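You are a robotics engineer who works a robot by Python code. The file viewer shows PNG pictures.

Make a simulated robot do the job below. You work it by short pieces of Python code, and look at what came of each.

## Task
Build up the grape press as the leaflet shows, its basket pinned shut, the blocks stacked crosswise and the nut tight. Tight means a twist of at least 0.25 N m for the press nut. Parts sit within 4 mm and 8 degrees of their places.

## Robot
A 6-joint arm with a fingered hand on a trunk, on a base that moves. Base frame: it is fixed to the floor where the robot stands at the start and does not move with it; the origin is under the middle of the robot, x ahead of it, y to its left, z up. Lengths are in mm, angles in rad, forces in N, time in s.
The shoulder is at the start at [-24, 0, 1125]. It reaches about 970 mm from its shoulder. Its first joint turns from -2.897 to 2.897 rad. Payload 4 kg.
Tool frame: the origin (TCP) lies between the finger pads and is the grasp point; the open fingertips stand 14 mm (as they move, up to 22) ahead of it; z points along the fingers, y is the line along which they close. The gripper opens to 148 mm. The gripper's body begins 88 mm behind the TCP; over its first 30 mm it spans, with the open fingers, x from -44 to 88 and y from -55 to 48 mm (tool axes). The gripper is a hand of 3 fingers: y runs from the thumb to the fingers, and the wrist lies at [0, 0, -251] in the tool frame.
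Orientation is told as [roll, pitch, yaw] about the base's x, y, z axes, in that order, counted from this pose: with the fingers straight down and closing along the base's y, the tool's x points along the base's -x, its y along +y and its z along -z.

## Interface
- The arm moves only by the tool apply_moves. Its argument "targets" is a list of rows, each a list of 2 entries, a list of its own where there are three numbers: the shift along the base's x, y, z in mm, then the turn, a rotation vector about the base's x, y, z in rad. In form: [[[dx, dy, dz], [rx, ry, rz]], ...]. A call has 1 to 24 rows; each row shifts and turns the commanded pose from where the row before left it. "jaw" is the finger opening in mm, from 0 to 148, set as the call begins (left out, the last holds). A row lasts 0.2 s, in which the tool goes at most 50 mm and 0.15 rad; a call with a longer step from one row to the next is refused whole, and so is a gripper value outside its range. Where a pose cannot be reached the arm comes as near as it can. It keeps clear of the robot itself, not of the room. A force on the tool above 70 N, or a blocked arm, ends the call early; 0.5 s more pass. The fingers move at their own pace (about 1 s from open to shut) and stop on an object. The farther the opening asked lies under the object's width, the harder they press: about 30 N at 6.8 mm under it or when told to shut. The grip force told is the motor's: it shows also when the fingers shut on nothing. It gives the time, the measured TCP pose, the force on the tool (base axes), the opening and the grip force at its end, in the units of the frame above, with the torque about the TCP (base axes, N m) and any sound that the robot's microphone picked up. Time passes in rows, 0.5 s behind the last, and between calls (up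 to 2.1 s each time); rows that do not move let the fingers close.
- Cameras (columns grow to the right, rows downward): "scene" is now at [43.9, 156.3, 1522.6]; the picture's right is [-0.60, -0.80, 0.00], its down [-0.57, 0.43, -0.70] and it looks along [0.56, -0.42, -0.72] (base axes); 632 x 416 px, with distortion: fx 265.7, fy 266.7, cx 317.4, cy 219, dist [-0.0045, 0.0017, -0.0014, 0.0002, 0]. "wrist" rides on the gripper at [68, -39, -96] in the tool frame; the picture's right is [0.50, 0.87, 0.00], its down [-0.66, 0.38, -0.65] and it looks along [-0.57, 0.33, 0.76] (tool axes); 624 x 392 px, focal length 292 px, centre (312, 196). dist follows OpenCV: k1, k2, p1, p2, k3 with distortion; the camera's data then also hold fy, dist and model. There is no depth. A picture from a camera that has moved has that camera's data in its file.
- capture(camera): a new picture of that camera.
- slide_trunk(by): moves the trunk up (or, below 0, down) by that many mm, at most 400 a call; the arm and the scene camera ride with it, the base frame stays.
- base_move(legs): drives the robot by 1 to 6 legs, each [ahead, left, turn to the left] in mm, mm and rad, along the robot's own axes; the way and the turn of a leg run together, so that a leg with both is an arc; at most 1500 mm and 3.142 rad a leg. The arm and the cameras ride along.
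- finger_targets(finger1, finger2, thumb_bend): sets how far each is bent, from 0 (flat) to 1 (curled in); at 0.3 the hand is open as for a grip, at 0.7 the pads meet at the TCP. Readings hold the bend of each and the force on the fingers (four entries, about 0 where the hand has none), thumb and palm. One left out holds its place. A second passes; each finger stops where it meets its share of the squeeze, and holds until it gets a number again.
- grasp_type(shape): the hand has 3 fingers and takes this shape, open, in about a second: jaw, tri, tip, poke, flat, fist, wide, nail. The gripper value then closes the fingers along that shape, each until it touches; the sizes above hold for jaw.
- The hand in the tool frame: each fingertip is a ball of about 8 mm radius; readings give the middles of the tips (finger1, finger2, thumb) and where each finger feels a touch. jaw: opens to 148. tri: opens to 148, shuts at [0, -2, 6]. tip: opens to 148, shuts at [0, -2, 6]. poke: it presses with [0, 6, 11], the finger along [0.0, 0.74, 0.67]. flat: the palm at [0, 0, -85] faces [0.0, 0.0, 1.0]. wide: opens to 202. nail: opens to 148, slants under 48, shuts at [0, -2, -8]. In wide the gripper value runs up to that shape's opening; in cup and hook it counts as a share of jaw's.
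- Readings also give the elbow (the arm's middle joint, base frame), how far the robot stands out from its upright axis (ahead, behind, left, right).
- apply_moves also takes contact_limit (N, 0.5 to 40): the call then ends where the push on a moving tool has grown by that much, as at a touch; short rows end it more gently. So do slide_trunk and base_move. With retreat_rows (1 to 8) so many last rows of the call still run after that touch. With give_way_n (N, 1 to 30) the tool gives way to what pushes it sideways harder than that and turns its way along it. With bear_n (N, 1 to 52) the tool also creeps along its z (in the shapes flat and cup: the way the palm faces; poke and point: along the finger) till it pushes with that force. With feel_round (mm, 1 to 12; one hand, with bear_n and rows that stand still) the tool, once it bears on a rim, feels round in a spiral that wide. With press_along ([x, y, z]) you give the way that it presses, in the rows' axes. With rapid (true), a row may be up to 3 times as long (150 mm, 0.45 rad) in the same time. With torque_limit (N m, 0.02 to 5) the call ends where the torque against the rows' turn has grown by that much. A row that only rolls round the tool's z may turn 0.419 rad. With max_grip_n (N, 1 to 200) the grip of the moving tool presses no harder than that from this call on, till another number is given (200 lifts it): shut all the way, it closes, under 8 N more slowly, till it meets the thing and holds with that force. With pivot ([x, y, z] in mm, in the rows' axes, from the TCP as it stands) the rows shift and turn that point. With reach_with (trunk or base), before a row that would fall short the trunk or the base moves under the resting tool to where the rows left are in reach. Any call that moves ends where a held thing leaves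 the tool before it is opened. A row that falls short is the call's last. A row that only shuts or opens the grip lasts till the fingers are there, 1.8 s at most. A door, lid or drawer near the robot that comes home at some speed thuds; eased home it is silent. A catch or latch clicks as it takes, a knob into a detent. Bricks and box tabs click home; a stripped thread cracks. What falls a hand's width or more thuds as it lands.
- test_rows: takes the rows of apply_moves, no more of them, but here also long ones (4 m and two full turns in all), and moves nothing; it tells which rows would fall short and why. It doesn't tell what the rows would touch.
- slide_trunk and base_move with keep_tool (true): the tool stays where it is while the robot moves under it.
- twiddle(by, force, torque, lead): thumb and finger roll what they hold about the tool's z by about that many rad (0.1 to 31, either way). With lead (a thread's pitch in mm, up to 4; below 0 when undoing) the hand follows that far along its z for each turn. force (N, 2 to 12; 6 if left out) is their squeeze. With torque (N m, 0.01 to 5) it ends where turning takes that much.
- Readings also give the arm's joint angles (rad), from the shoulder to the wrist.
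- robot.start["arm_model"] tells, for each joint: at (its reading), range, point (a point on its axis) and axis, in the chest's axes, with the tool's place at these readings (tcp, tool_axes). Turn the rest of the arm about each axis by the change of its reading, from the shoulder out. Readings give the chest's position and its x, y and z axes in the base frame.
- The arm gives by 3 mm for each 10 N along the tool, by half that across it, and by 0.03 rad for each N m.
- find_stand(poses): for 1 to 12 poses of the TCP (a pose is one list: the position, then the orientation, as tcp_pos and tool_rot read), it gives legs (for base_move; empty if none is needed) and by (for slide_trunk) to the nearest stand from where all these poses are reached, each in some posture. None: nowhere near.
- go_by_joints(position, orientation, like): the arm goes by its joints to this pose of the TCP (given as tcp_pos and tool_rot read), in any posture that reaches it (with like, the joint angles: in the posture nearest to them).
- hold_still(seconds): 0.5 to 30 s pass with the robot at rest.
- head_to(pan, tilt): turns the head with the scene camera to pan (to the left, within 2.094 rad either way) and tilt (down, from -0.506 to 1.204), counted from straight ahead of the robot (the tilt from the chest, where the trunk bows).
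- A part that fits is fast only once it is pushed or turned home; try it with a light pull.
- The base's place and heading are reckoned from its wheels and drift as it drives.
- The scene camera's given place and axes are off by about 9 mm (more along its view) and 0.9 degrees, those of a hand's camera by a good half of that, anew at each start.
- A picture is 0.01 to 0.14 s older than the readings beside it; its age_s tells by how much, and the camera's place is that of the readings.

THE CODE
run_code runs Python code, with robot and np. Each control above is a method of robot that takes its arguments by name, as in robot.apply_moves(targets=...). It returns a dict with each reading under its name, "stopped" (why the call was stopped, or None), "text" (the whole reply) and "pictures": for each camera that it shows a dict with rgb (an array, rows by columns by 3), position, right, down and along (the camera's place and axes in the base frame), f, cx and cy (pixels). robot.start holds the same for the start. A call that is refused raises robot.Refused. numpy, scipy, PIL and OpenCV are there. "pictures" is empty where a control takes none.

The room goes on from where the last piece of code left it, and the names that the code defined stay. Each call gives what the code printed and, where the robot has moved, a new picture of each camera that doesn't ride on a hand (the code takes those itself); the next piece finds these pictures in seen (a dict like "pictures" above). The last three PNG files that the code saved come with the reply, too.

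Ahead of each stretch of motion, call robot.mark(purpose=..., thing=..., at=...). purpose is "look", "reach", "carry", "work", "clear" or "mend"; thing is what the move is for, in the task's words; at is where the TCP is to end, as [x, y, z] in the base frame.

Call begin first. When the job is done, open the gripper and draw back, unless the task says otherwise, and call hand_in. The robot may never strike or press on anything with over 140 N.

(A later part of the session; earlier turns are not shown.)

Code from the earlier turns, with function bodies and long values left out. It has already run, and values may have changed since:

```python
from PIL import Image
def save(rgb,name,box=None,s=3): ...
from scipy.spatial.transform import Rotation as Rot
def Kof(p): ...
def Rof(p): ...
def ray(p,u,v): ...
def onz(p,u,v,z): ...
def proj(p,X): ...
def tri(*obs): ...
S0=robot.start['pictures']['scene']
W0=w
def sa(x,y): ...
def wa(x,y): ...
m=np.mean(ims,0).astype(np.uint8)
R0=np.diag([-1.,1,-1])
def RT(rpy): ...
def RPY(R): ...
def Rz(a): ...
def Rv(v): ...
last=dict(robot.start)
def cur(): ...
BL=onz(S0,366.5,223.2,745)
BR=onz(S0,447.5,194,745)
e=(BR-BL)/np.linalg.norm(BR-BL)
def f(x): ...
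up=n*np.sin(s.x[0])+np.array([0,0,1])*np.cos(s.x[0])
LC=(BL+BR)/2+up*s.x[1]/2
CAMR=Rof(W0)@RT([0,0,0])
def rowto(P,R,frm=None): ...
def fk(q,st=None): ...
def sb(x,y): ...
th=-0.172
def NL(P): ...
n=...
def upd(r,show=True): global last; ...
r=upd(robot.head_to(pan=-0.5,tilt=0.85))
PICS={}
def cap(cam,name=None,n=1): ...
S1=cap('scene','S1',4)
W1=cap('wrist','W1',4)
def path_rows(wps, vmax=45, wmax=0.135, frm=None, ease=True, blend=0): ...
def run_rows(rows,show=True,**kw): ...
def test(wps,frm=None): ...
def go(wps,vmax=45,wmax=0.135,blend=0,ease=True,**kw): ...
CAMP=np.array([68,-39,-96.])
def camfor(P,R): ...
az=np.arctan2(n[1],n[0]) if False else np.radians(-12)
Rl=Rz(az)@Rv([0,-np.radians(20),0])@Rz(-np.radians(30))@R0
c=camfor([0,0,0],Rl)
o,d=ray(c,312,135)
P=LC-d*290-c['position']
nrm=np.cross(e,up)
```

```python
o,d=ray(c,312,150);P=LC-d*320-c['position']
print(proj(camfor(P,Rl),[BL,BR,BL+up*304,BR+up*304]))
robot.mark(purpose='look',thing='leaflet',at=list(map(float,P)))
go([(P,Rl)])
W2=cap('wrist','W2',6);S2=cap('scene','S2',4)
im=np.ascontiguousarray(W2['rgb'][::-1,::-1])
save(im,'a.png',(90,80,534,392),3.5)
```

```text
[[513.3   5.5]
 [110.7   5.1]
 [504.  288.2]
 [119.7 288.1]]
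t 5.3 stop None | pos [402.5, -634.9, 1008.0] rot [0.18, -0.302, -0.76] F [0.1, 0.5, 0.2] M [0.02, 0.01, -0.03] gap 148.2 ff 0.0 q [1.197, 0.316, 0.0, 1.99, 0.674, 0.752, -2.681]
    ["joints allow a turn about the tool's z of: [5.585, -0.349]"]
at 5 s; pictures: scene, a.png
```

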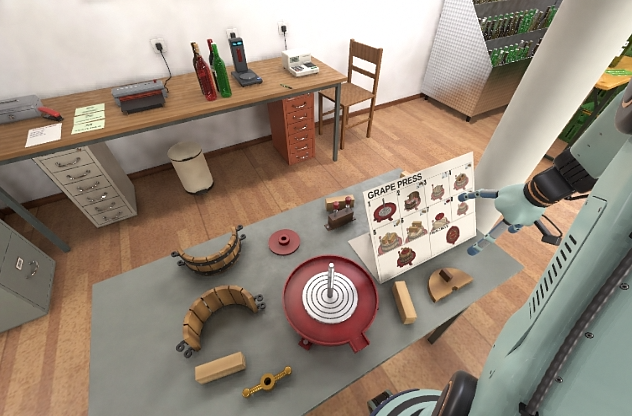

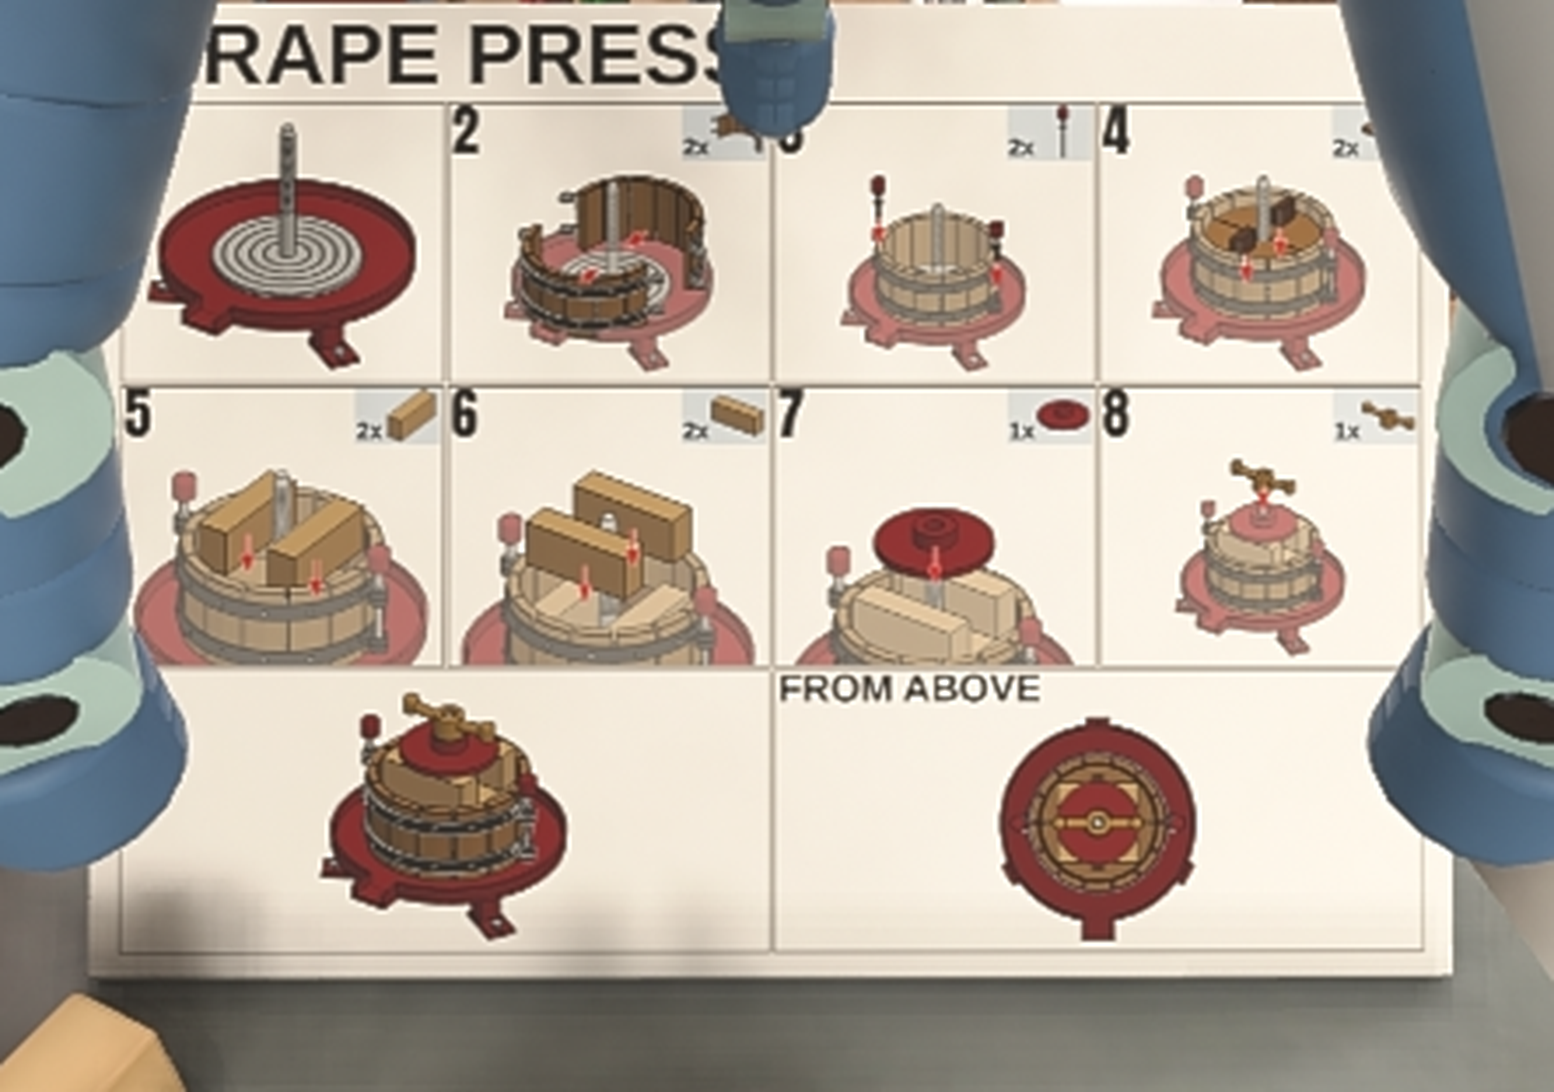

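```python
def L(x,y): return (int(90+x/3.5),int(80+y/3.5))
save(im,'a.png',L(450,100)+L(1430,390),6)
save(im,'b.png',L(120,385)+L(1100,670),6)
a=Image.fromarray(im).crop(L(300,680)+L(600,950)).resize((900,810),Image.LANCZOS)
b=Image.fromarray(im).crop(L(960,690)+L(1240,955)).resize((880,836),Image.LANCZOS)
cc=Image.new('RGB',(1780,836));cc.paste(a,(0,0));cc.paste(b,(900,0));cc.save('c.png')
```

```text
at 5 s; pictures: a.png, b.png, c.png
```

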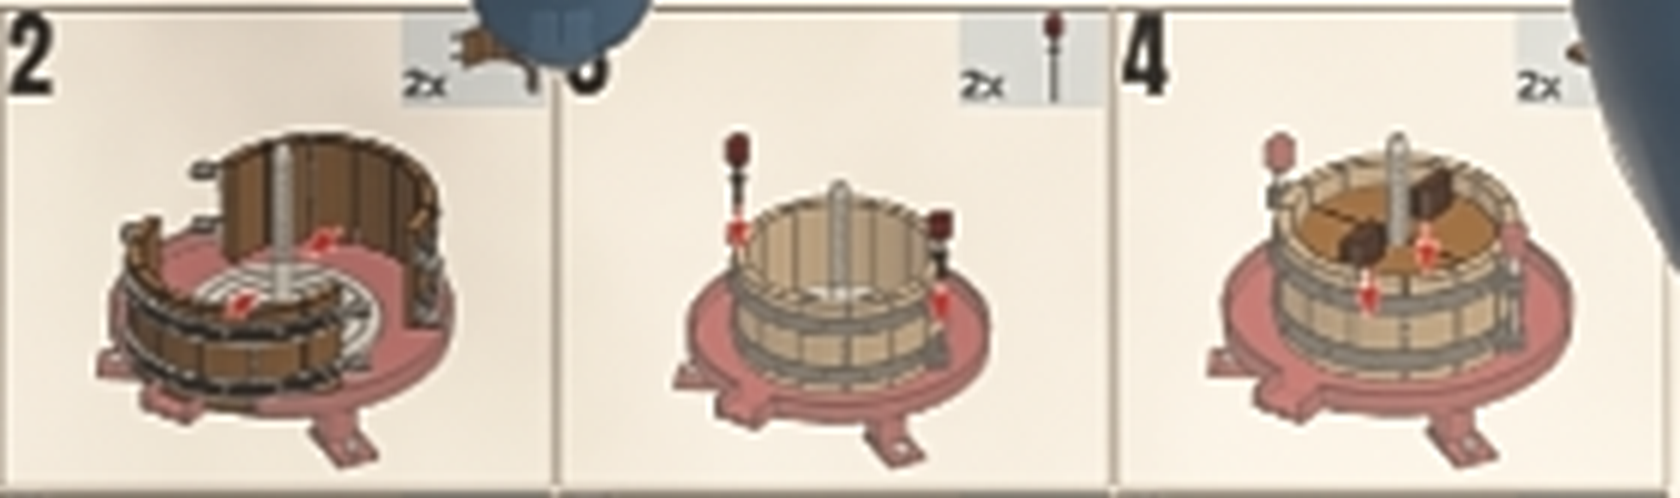

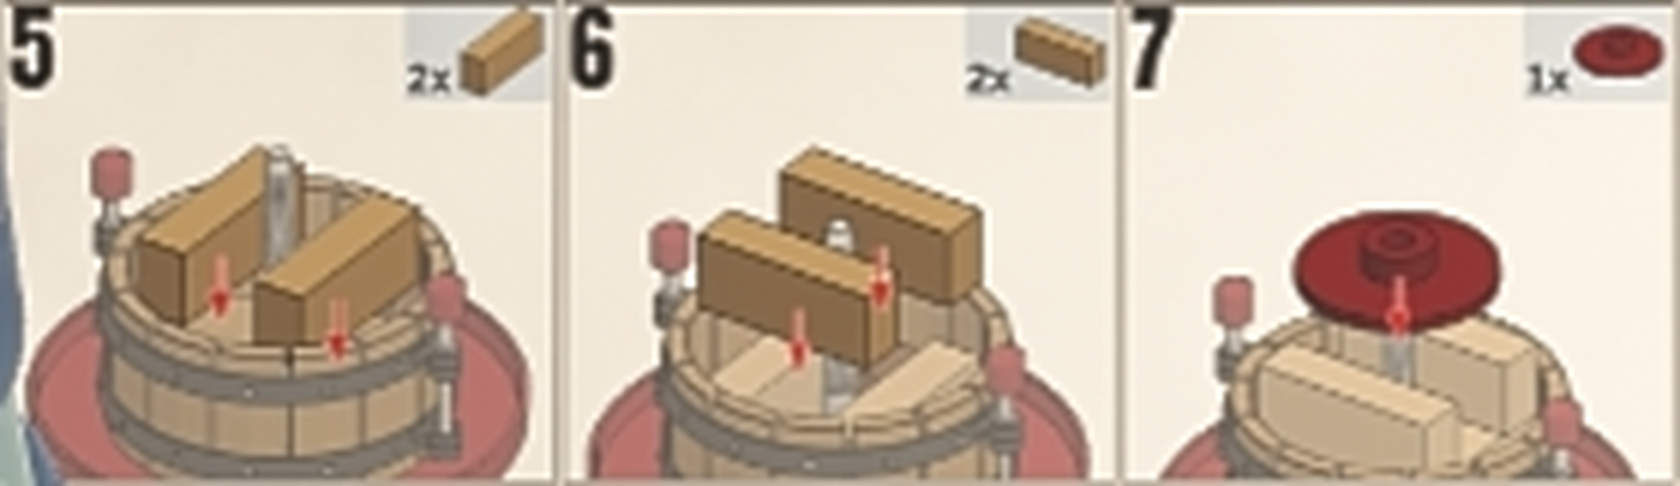

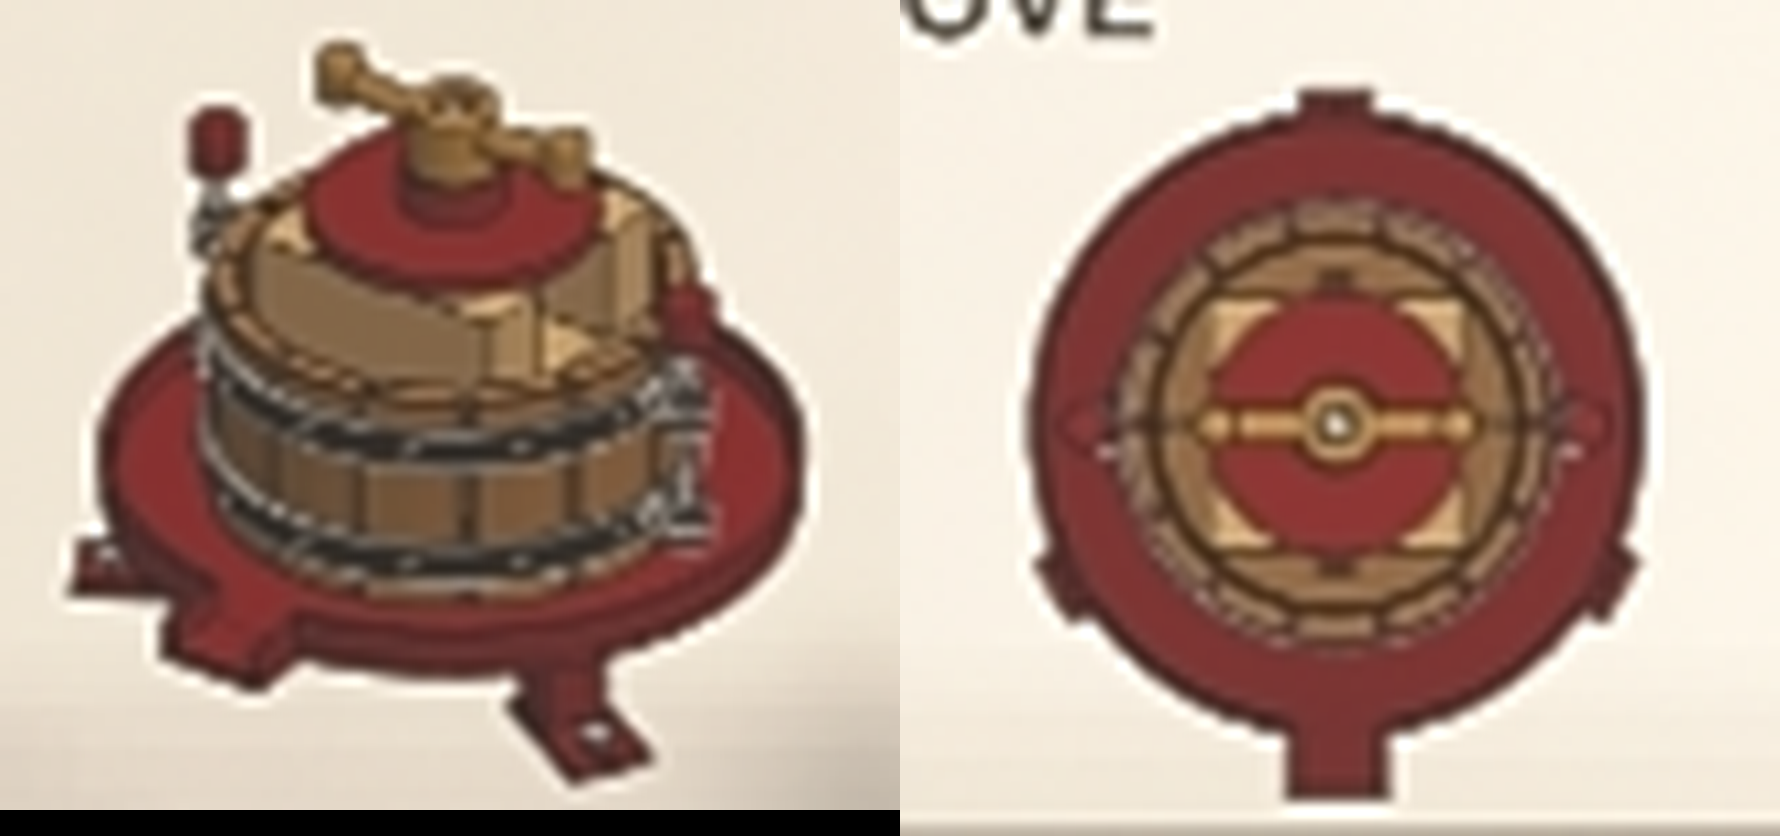

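```python
PICS['S0']=dict(S0,rgb=m);PICS['W0']=dict(W0,tcp=(np.array(robot.start['tcp_pos']),RT([0,0,0])))
for k in ['W0','W1','W2']:
    p=PICS[k];t,R=p['tcp'];print(k,R.T@(p['position']-t),Rot.from_matrix(Rof(p)@R@CAMR.T).as_rotvec()*1000)
from PIL import ImageDraw
def crop(p,box,s,name=None,pts=None,lines=None,grid=True,gain=1.0):
    rgb=p['rgb']
    if gain!=1: rgb=(255*(rgb/255.)**(1/gain)).astype(np.uint8)
    im=Image.fromarray(rgb).crop(box);im=im.resize((int(im.width*s),int(im.height*s)),Image.BICUBIC)
    d=ImageDraw.Draw(im)
    f=lambda u,v:((u+.5-box[0])*s,(v+.5-box[1])*s)
    if grid:
        st=10 if s>=5 else 20
        for u in range(-(-box[0]//st)*st,box[2],st):
            x,_=f(u,0);d.line([x,0,x,8],fill=(0,255,255));d.text((x+2,8),str(u),fill=(0,255,255))
        for v in range(-(-box[1]//st)*st,box[3],st):
            _,y=f(0,v);d.line([0,y,8,y],fill=(0,255,255));d.text((10,y-5),str(v),fill=(0,255,255))
    if lines is not None:
        for ln in lines: d.line([f(*q) for q in ln],fill=(0,255,0),width=1)
    if pts is not None:
        for q in pts:
            x,y=f(*q);d.line([x-5,y,x+5,y],fill=(0,255,0));d.line([x,y-5,x,y+5],fill=(0,255,0))
    if name: im.save(name)
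    return im
crop(S2,(160,210,390,410),6,'a.png')
crop(S2,(310,140,530,340),6,'b.png')
crop(W1,(280,10,510,330),4,'c.png')
```

```text
W0 [ 68.3 -40.7 -95.6] [0. 0. 0.]
W1 [ 67.3 -41.3 -97.1] [-0.4 -0.3  0.2]
W2 [ 66. -40. -96.] [-0.1 -0.3 -0.2]
at 5 s; pictures: a.png, b.png, c.png
```

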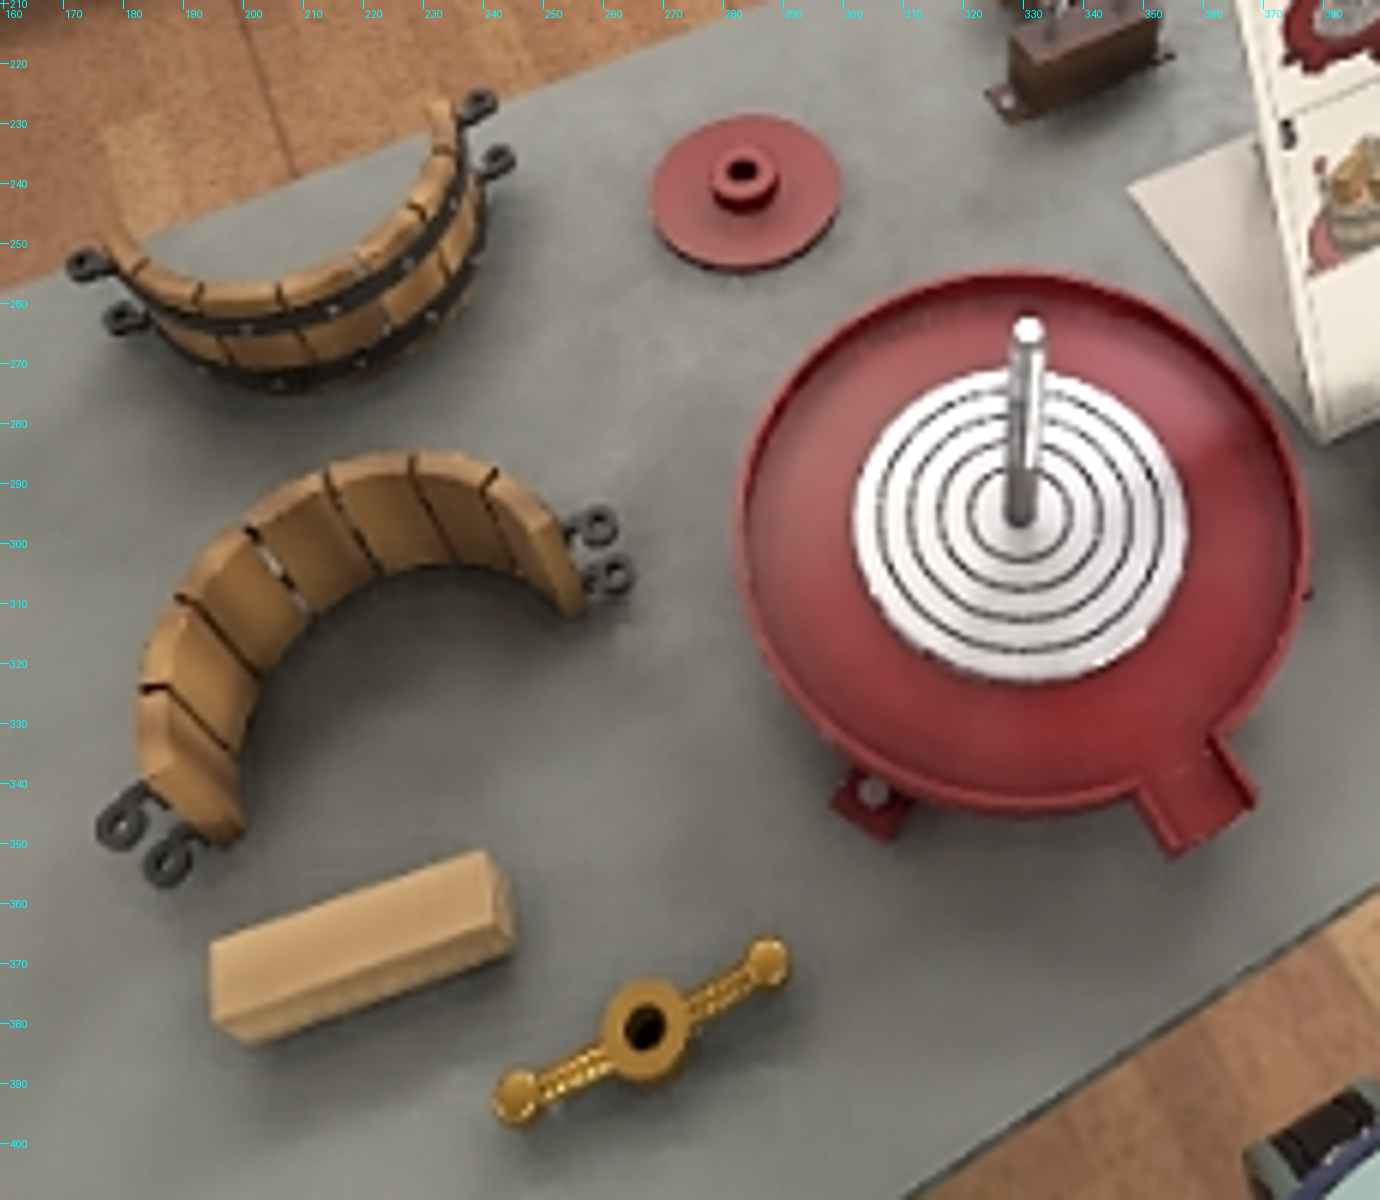

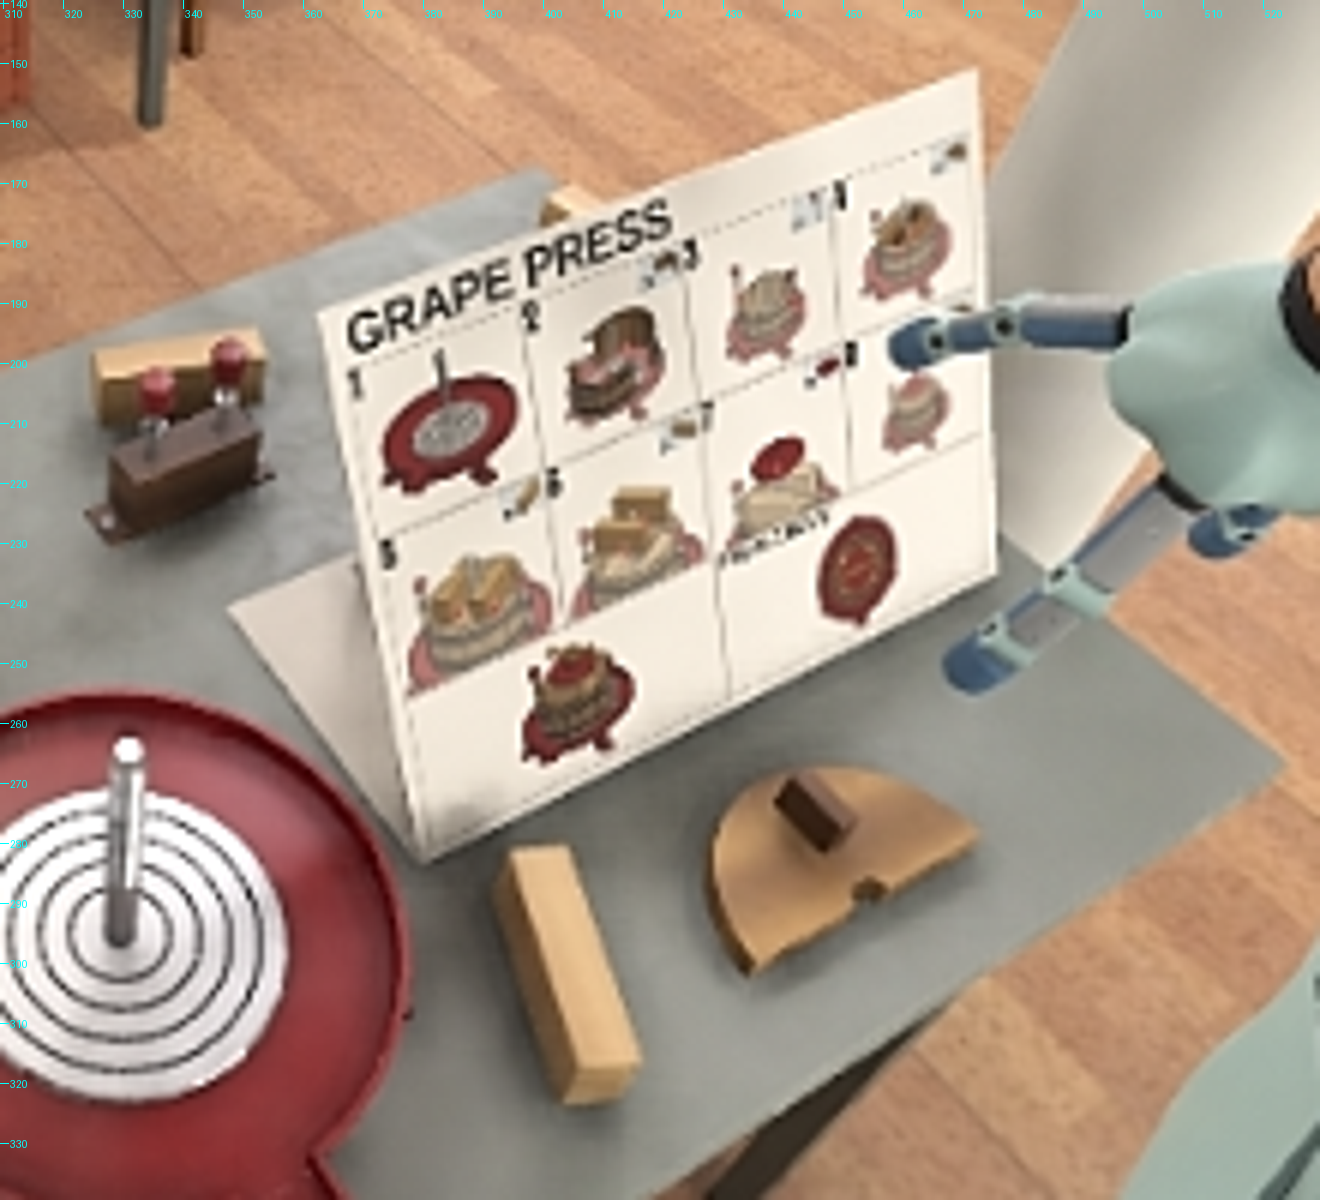

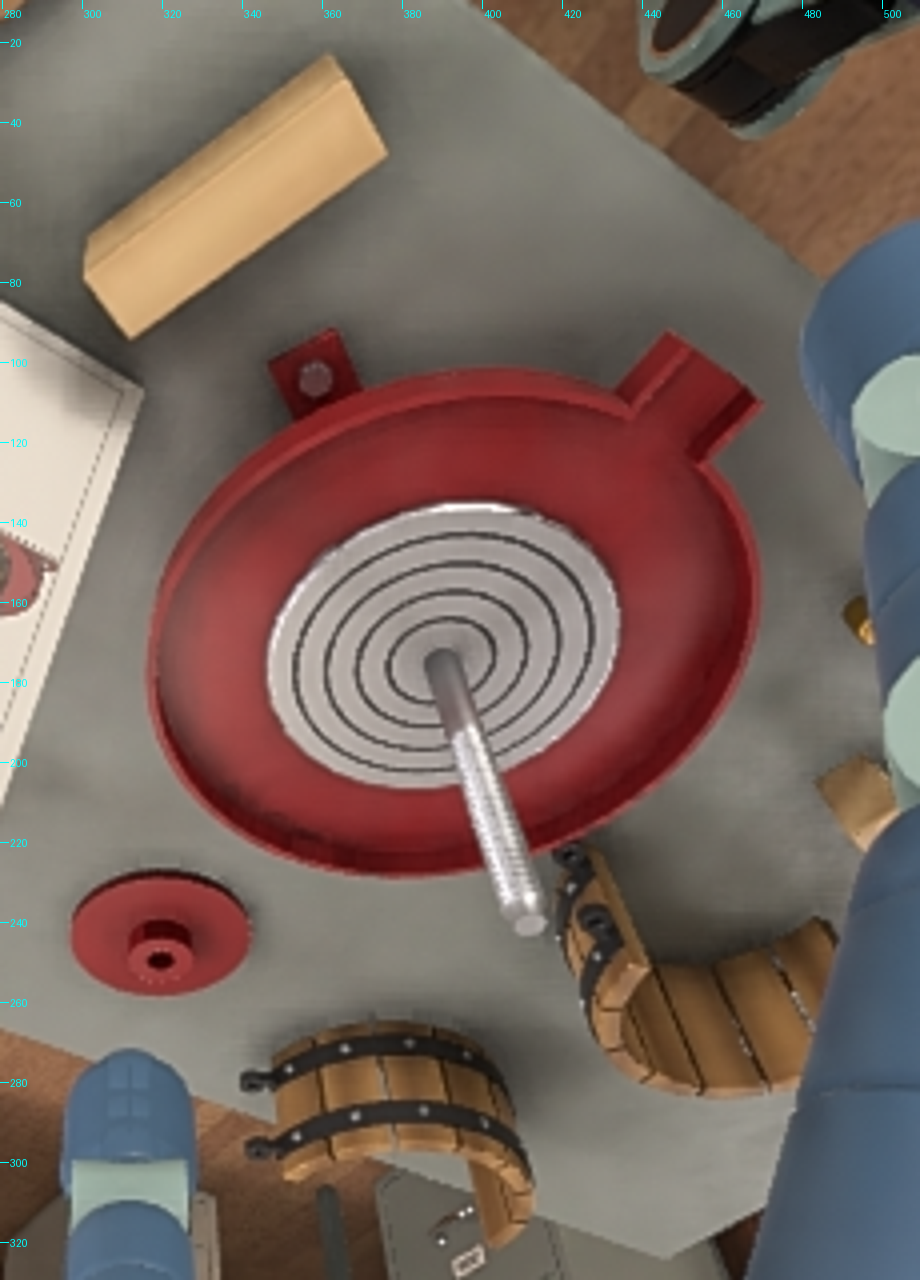

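```python
robot.mark(purpose='reach',thing='basket half',at=[590,-60,1010])
go([([440,-400,1060],RT([0.05,-0.1,-0.68])),([590,-60,1010],RT([0,0,-0.62]))],blend=40)
r=robot.hold_still(seconds=0.5) if False else None
W3=cap('wrist','W3',6);S3=cap('scene','S3',4)
for i in range(3):
    p=robot.capture(camera='wrist')['pictures']['wrist'];t,R=cur();print(R.T@(p['position']-t),p['position'])
print(last['robot x, y, heading'],last['chest position'],last['chest axes'],S3['position'],S2['position'],S1['position'])
print(fk(last['joint angles'])[0])
crop(W3,(0,0,624,392),2.5,'a.png')
```

```text
t 8.8 stop None | pos [591.1, -60.8, 1010.4] rot [-0.001, 0.001, -0.62] F [-0.3, 0.6, 0.5] M [-0.04, 0.01, -0.02] gap 148.2 ff 0.0 q [-0.522, 0.134, 0.0, 2.107, -0.096, 0.789, -0.527]
    ["joints allow a turn about the tool's z of: [3.491, -2.443]"]
[ 68.  -39.5 -96.8] [ 512.9  -53.4 1107.3]
[ 68.  -39.5 -96.8] [ 512.9  -53.4 1107.3]
[ 68.  -39.5 -96.8] [ 512.9  -53.4 1107.3]
[234.4, -192.1, -0.166] [182.7, -185.4, 1129.3] [[0.9777, -0.163, -0.1324], [0.1645, 0.9864, -0.0001], [0.1306, -0.0217, 0.9912]] [ 311.2  -35.6 1518.3] [ 311.1  -35.4 1518.3] [ 311.1  -35.7 1518.4]
[ 590.8  -60.9 1010.2]
at 9 s; pictures: scene, a.png
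```

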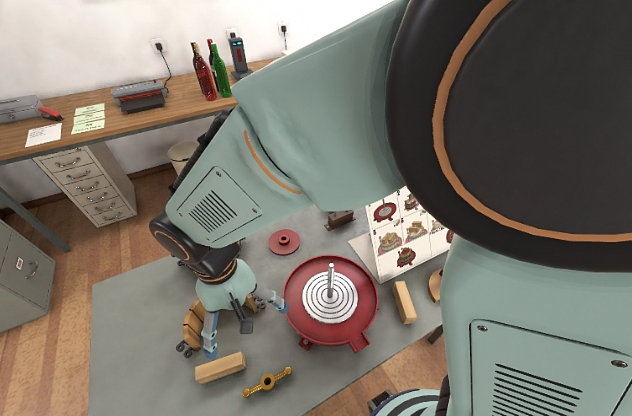

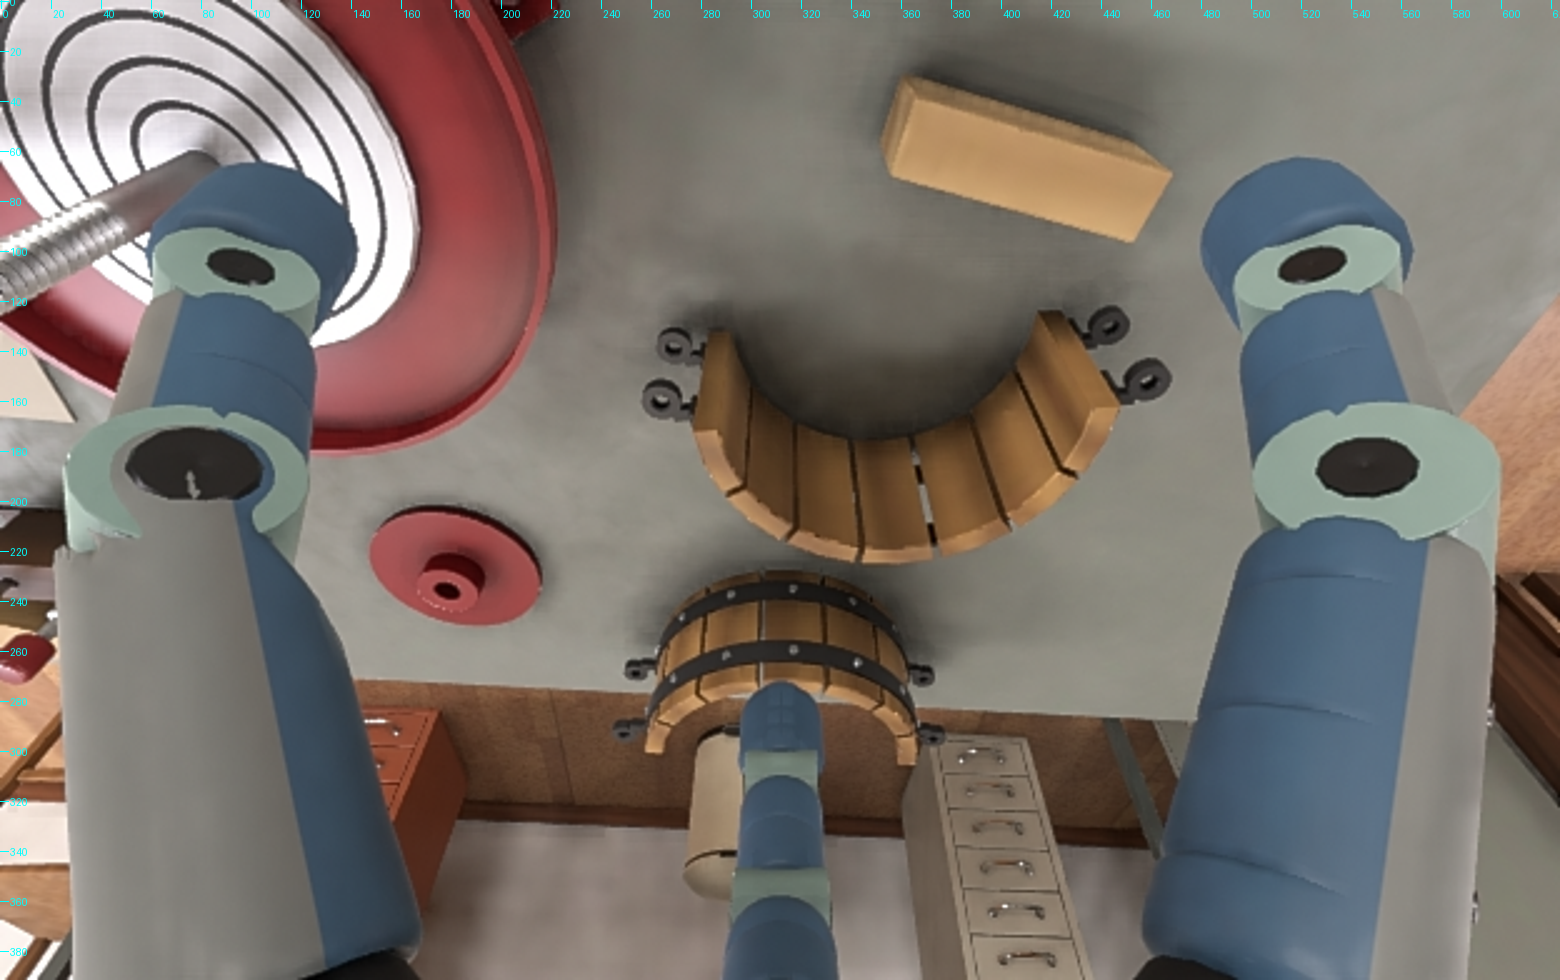

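```python
crop(W3,(250,110,480,235),7,'a.png',gain=1.4)
crop(W3,(130,190,390,320),6,'b.png',gain=1.4)
crop(W3,(340,15,480,110),8,'c.png')
```

```text
at 9 s; pictures: a.png, b.png, c.png
```

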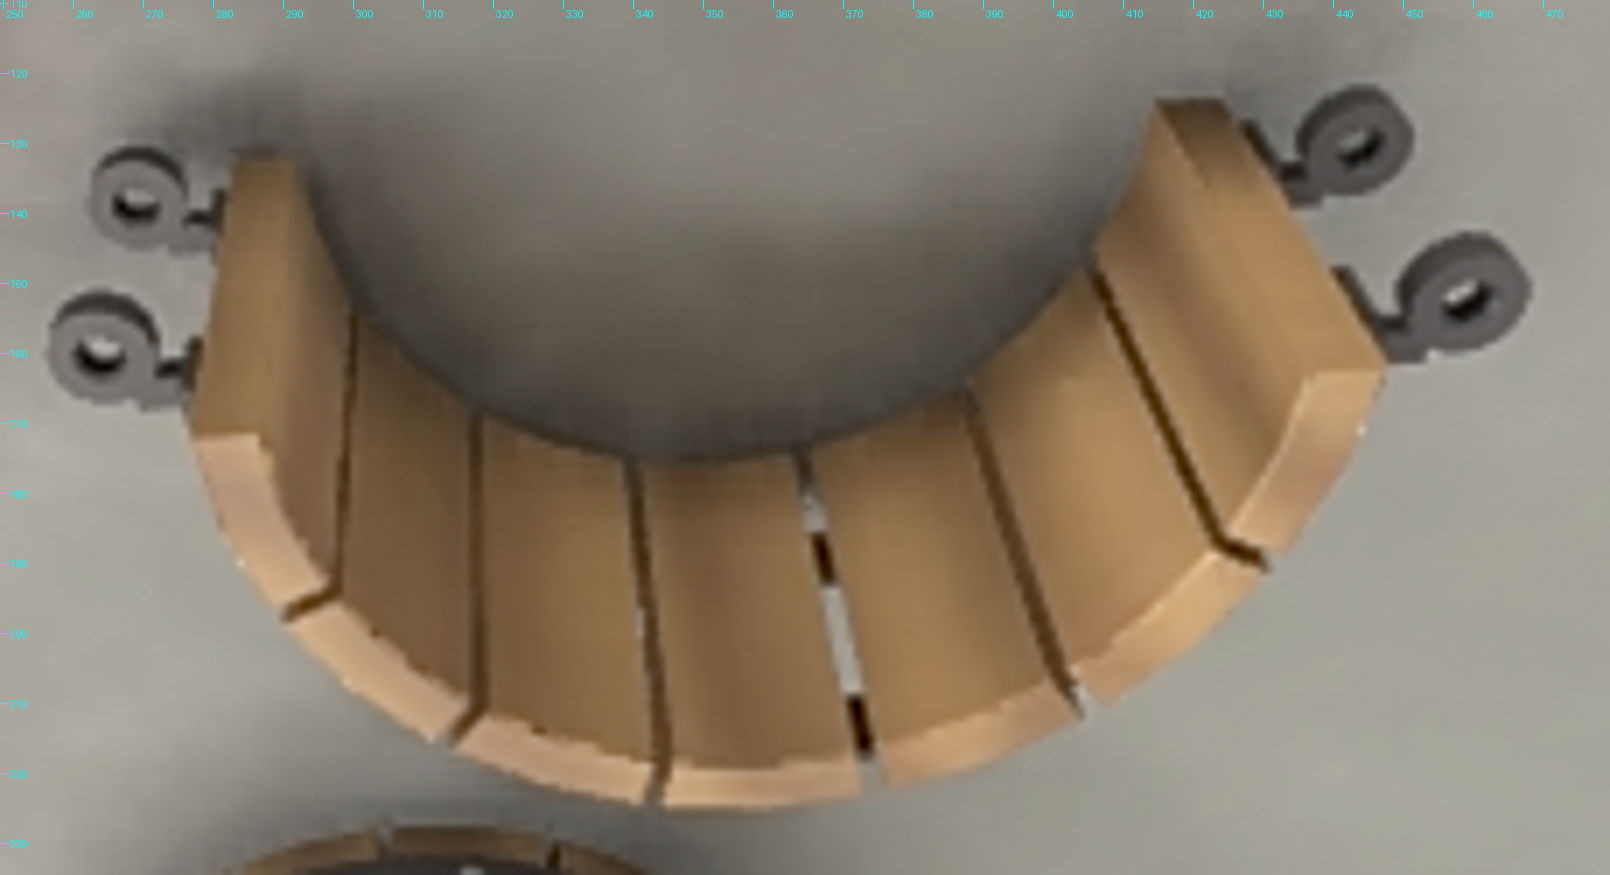

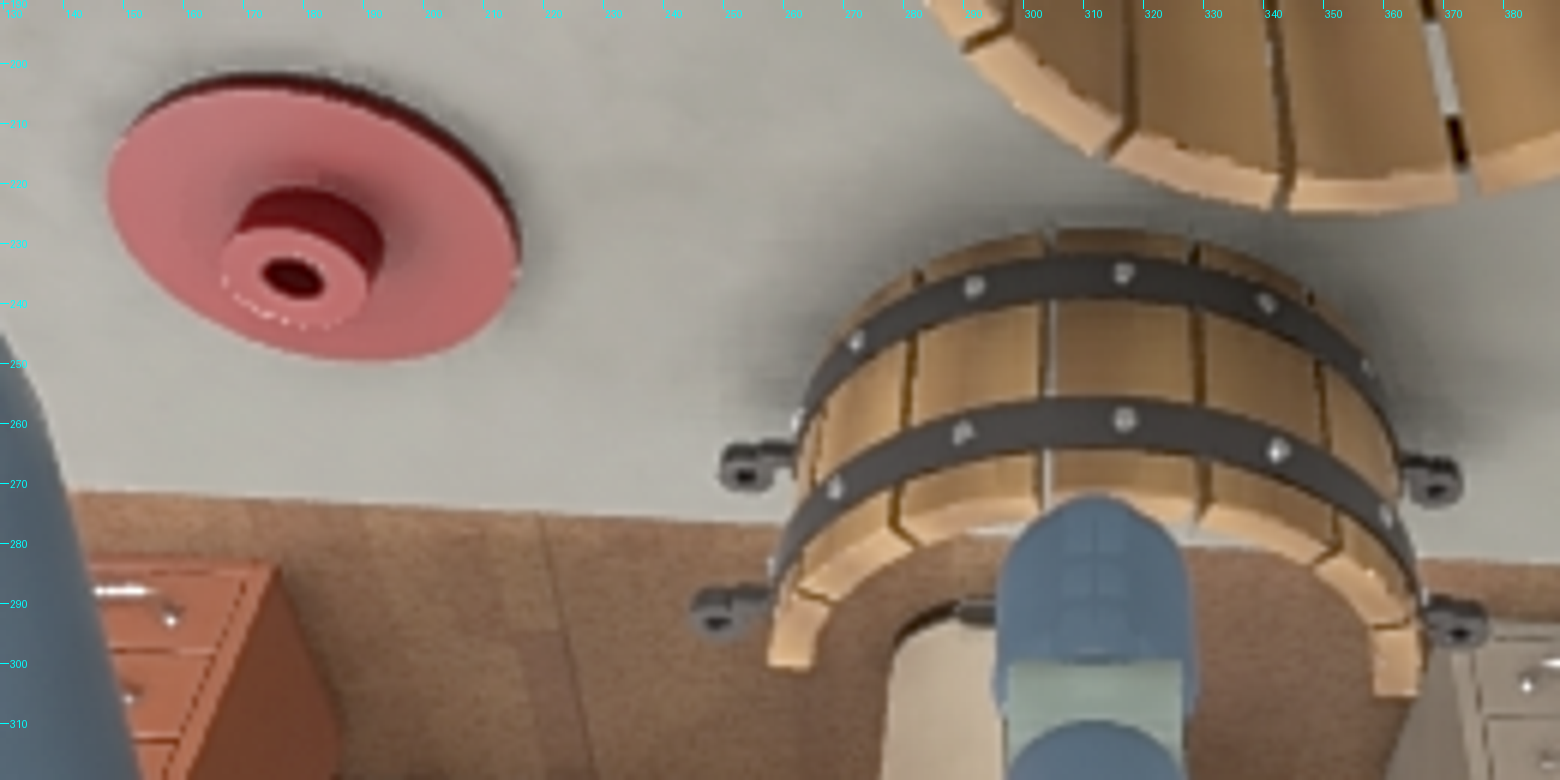

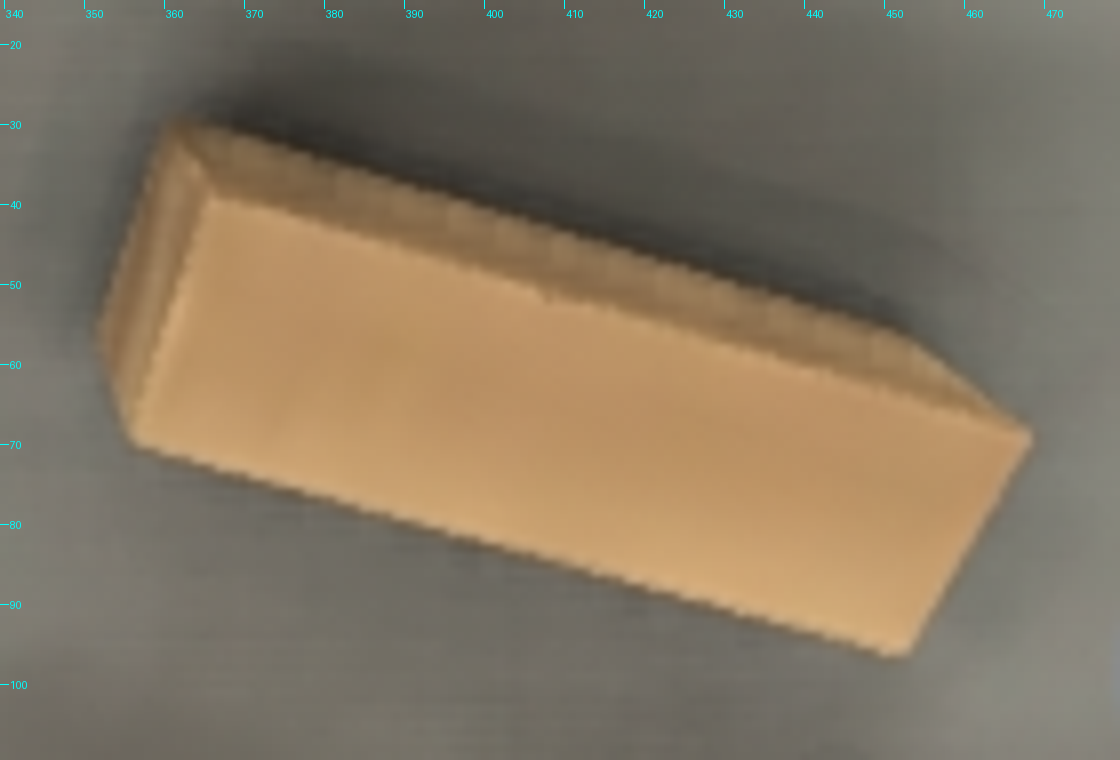

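```python
crop(W1,(0,0,330,300),4,'a.png')
crop(W2,(80,0,530,320),3.5,'b.png')
crop(W0,(130,50,380,340),4,'c.png',gain=1.2)
```

```text
at 9 s; pictures: a.png, b.png, c.png
```

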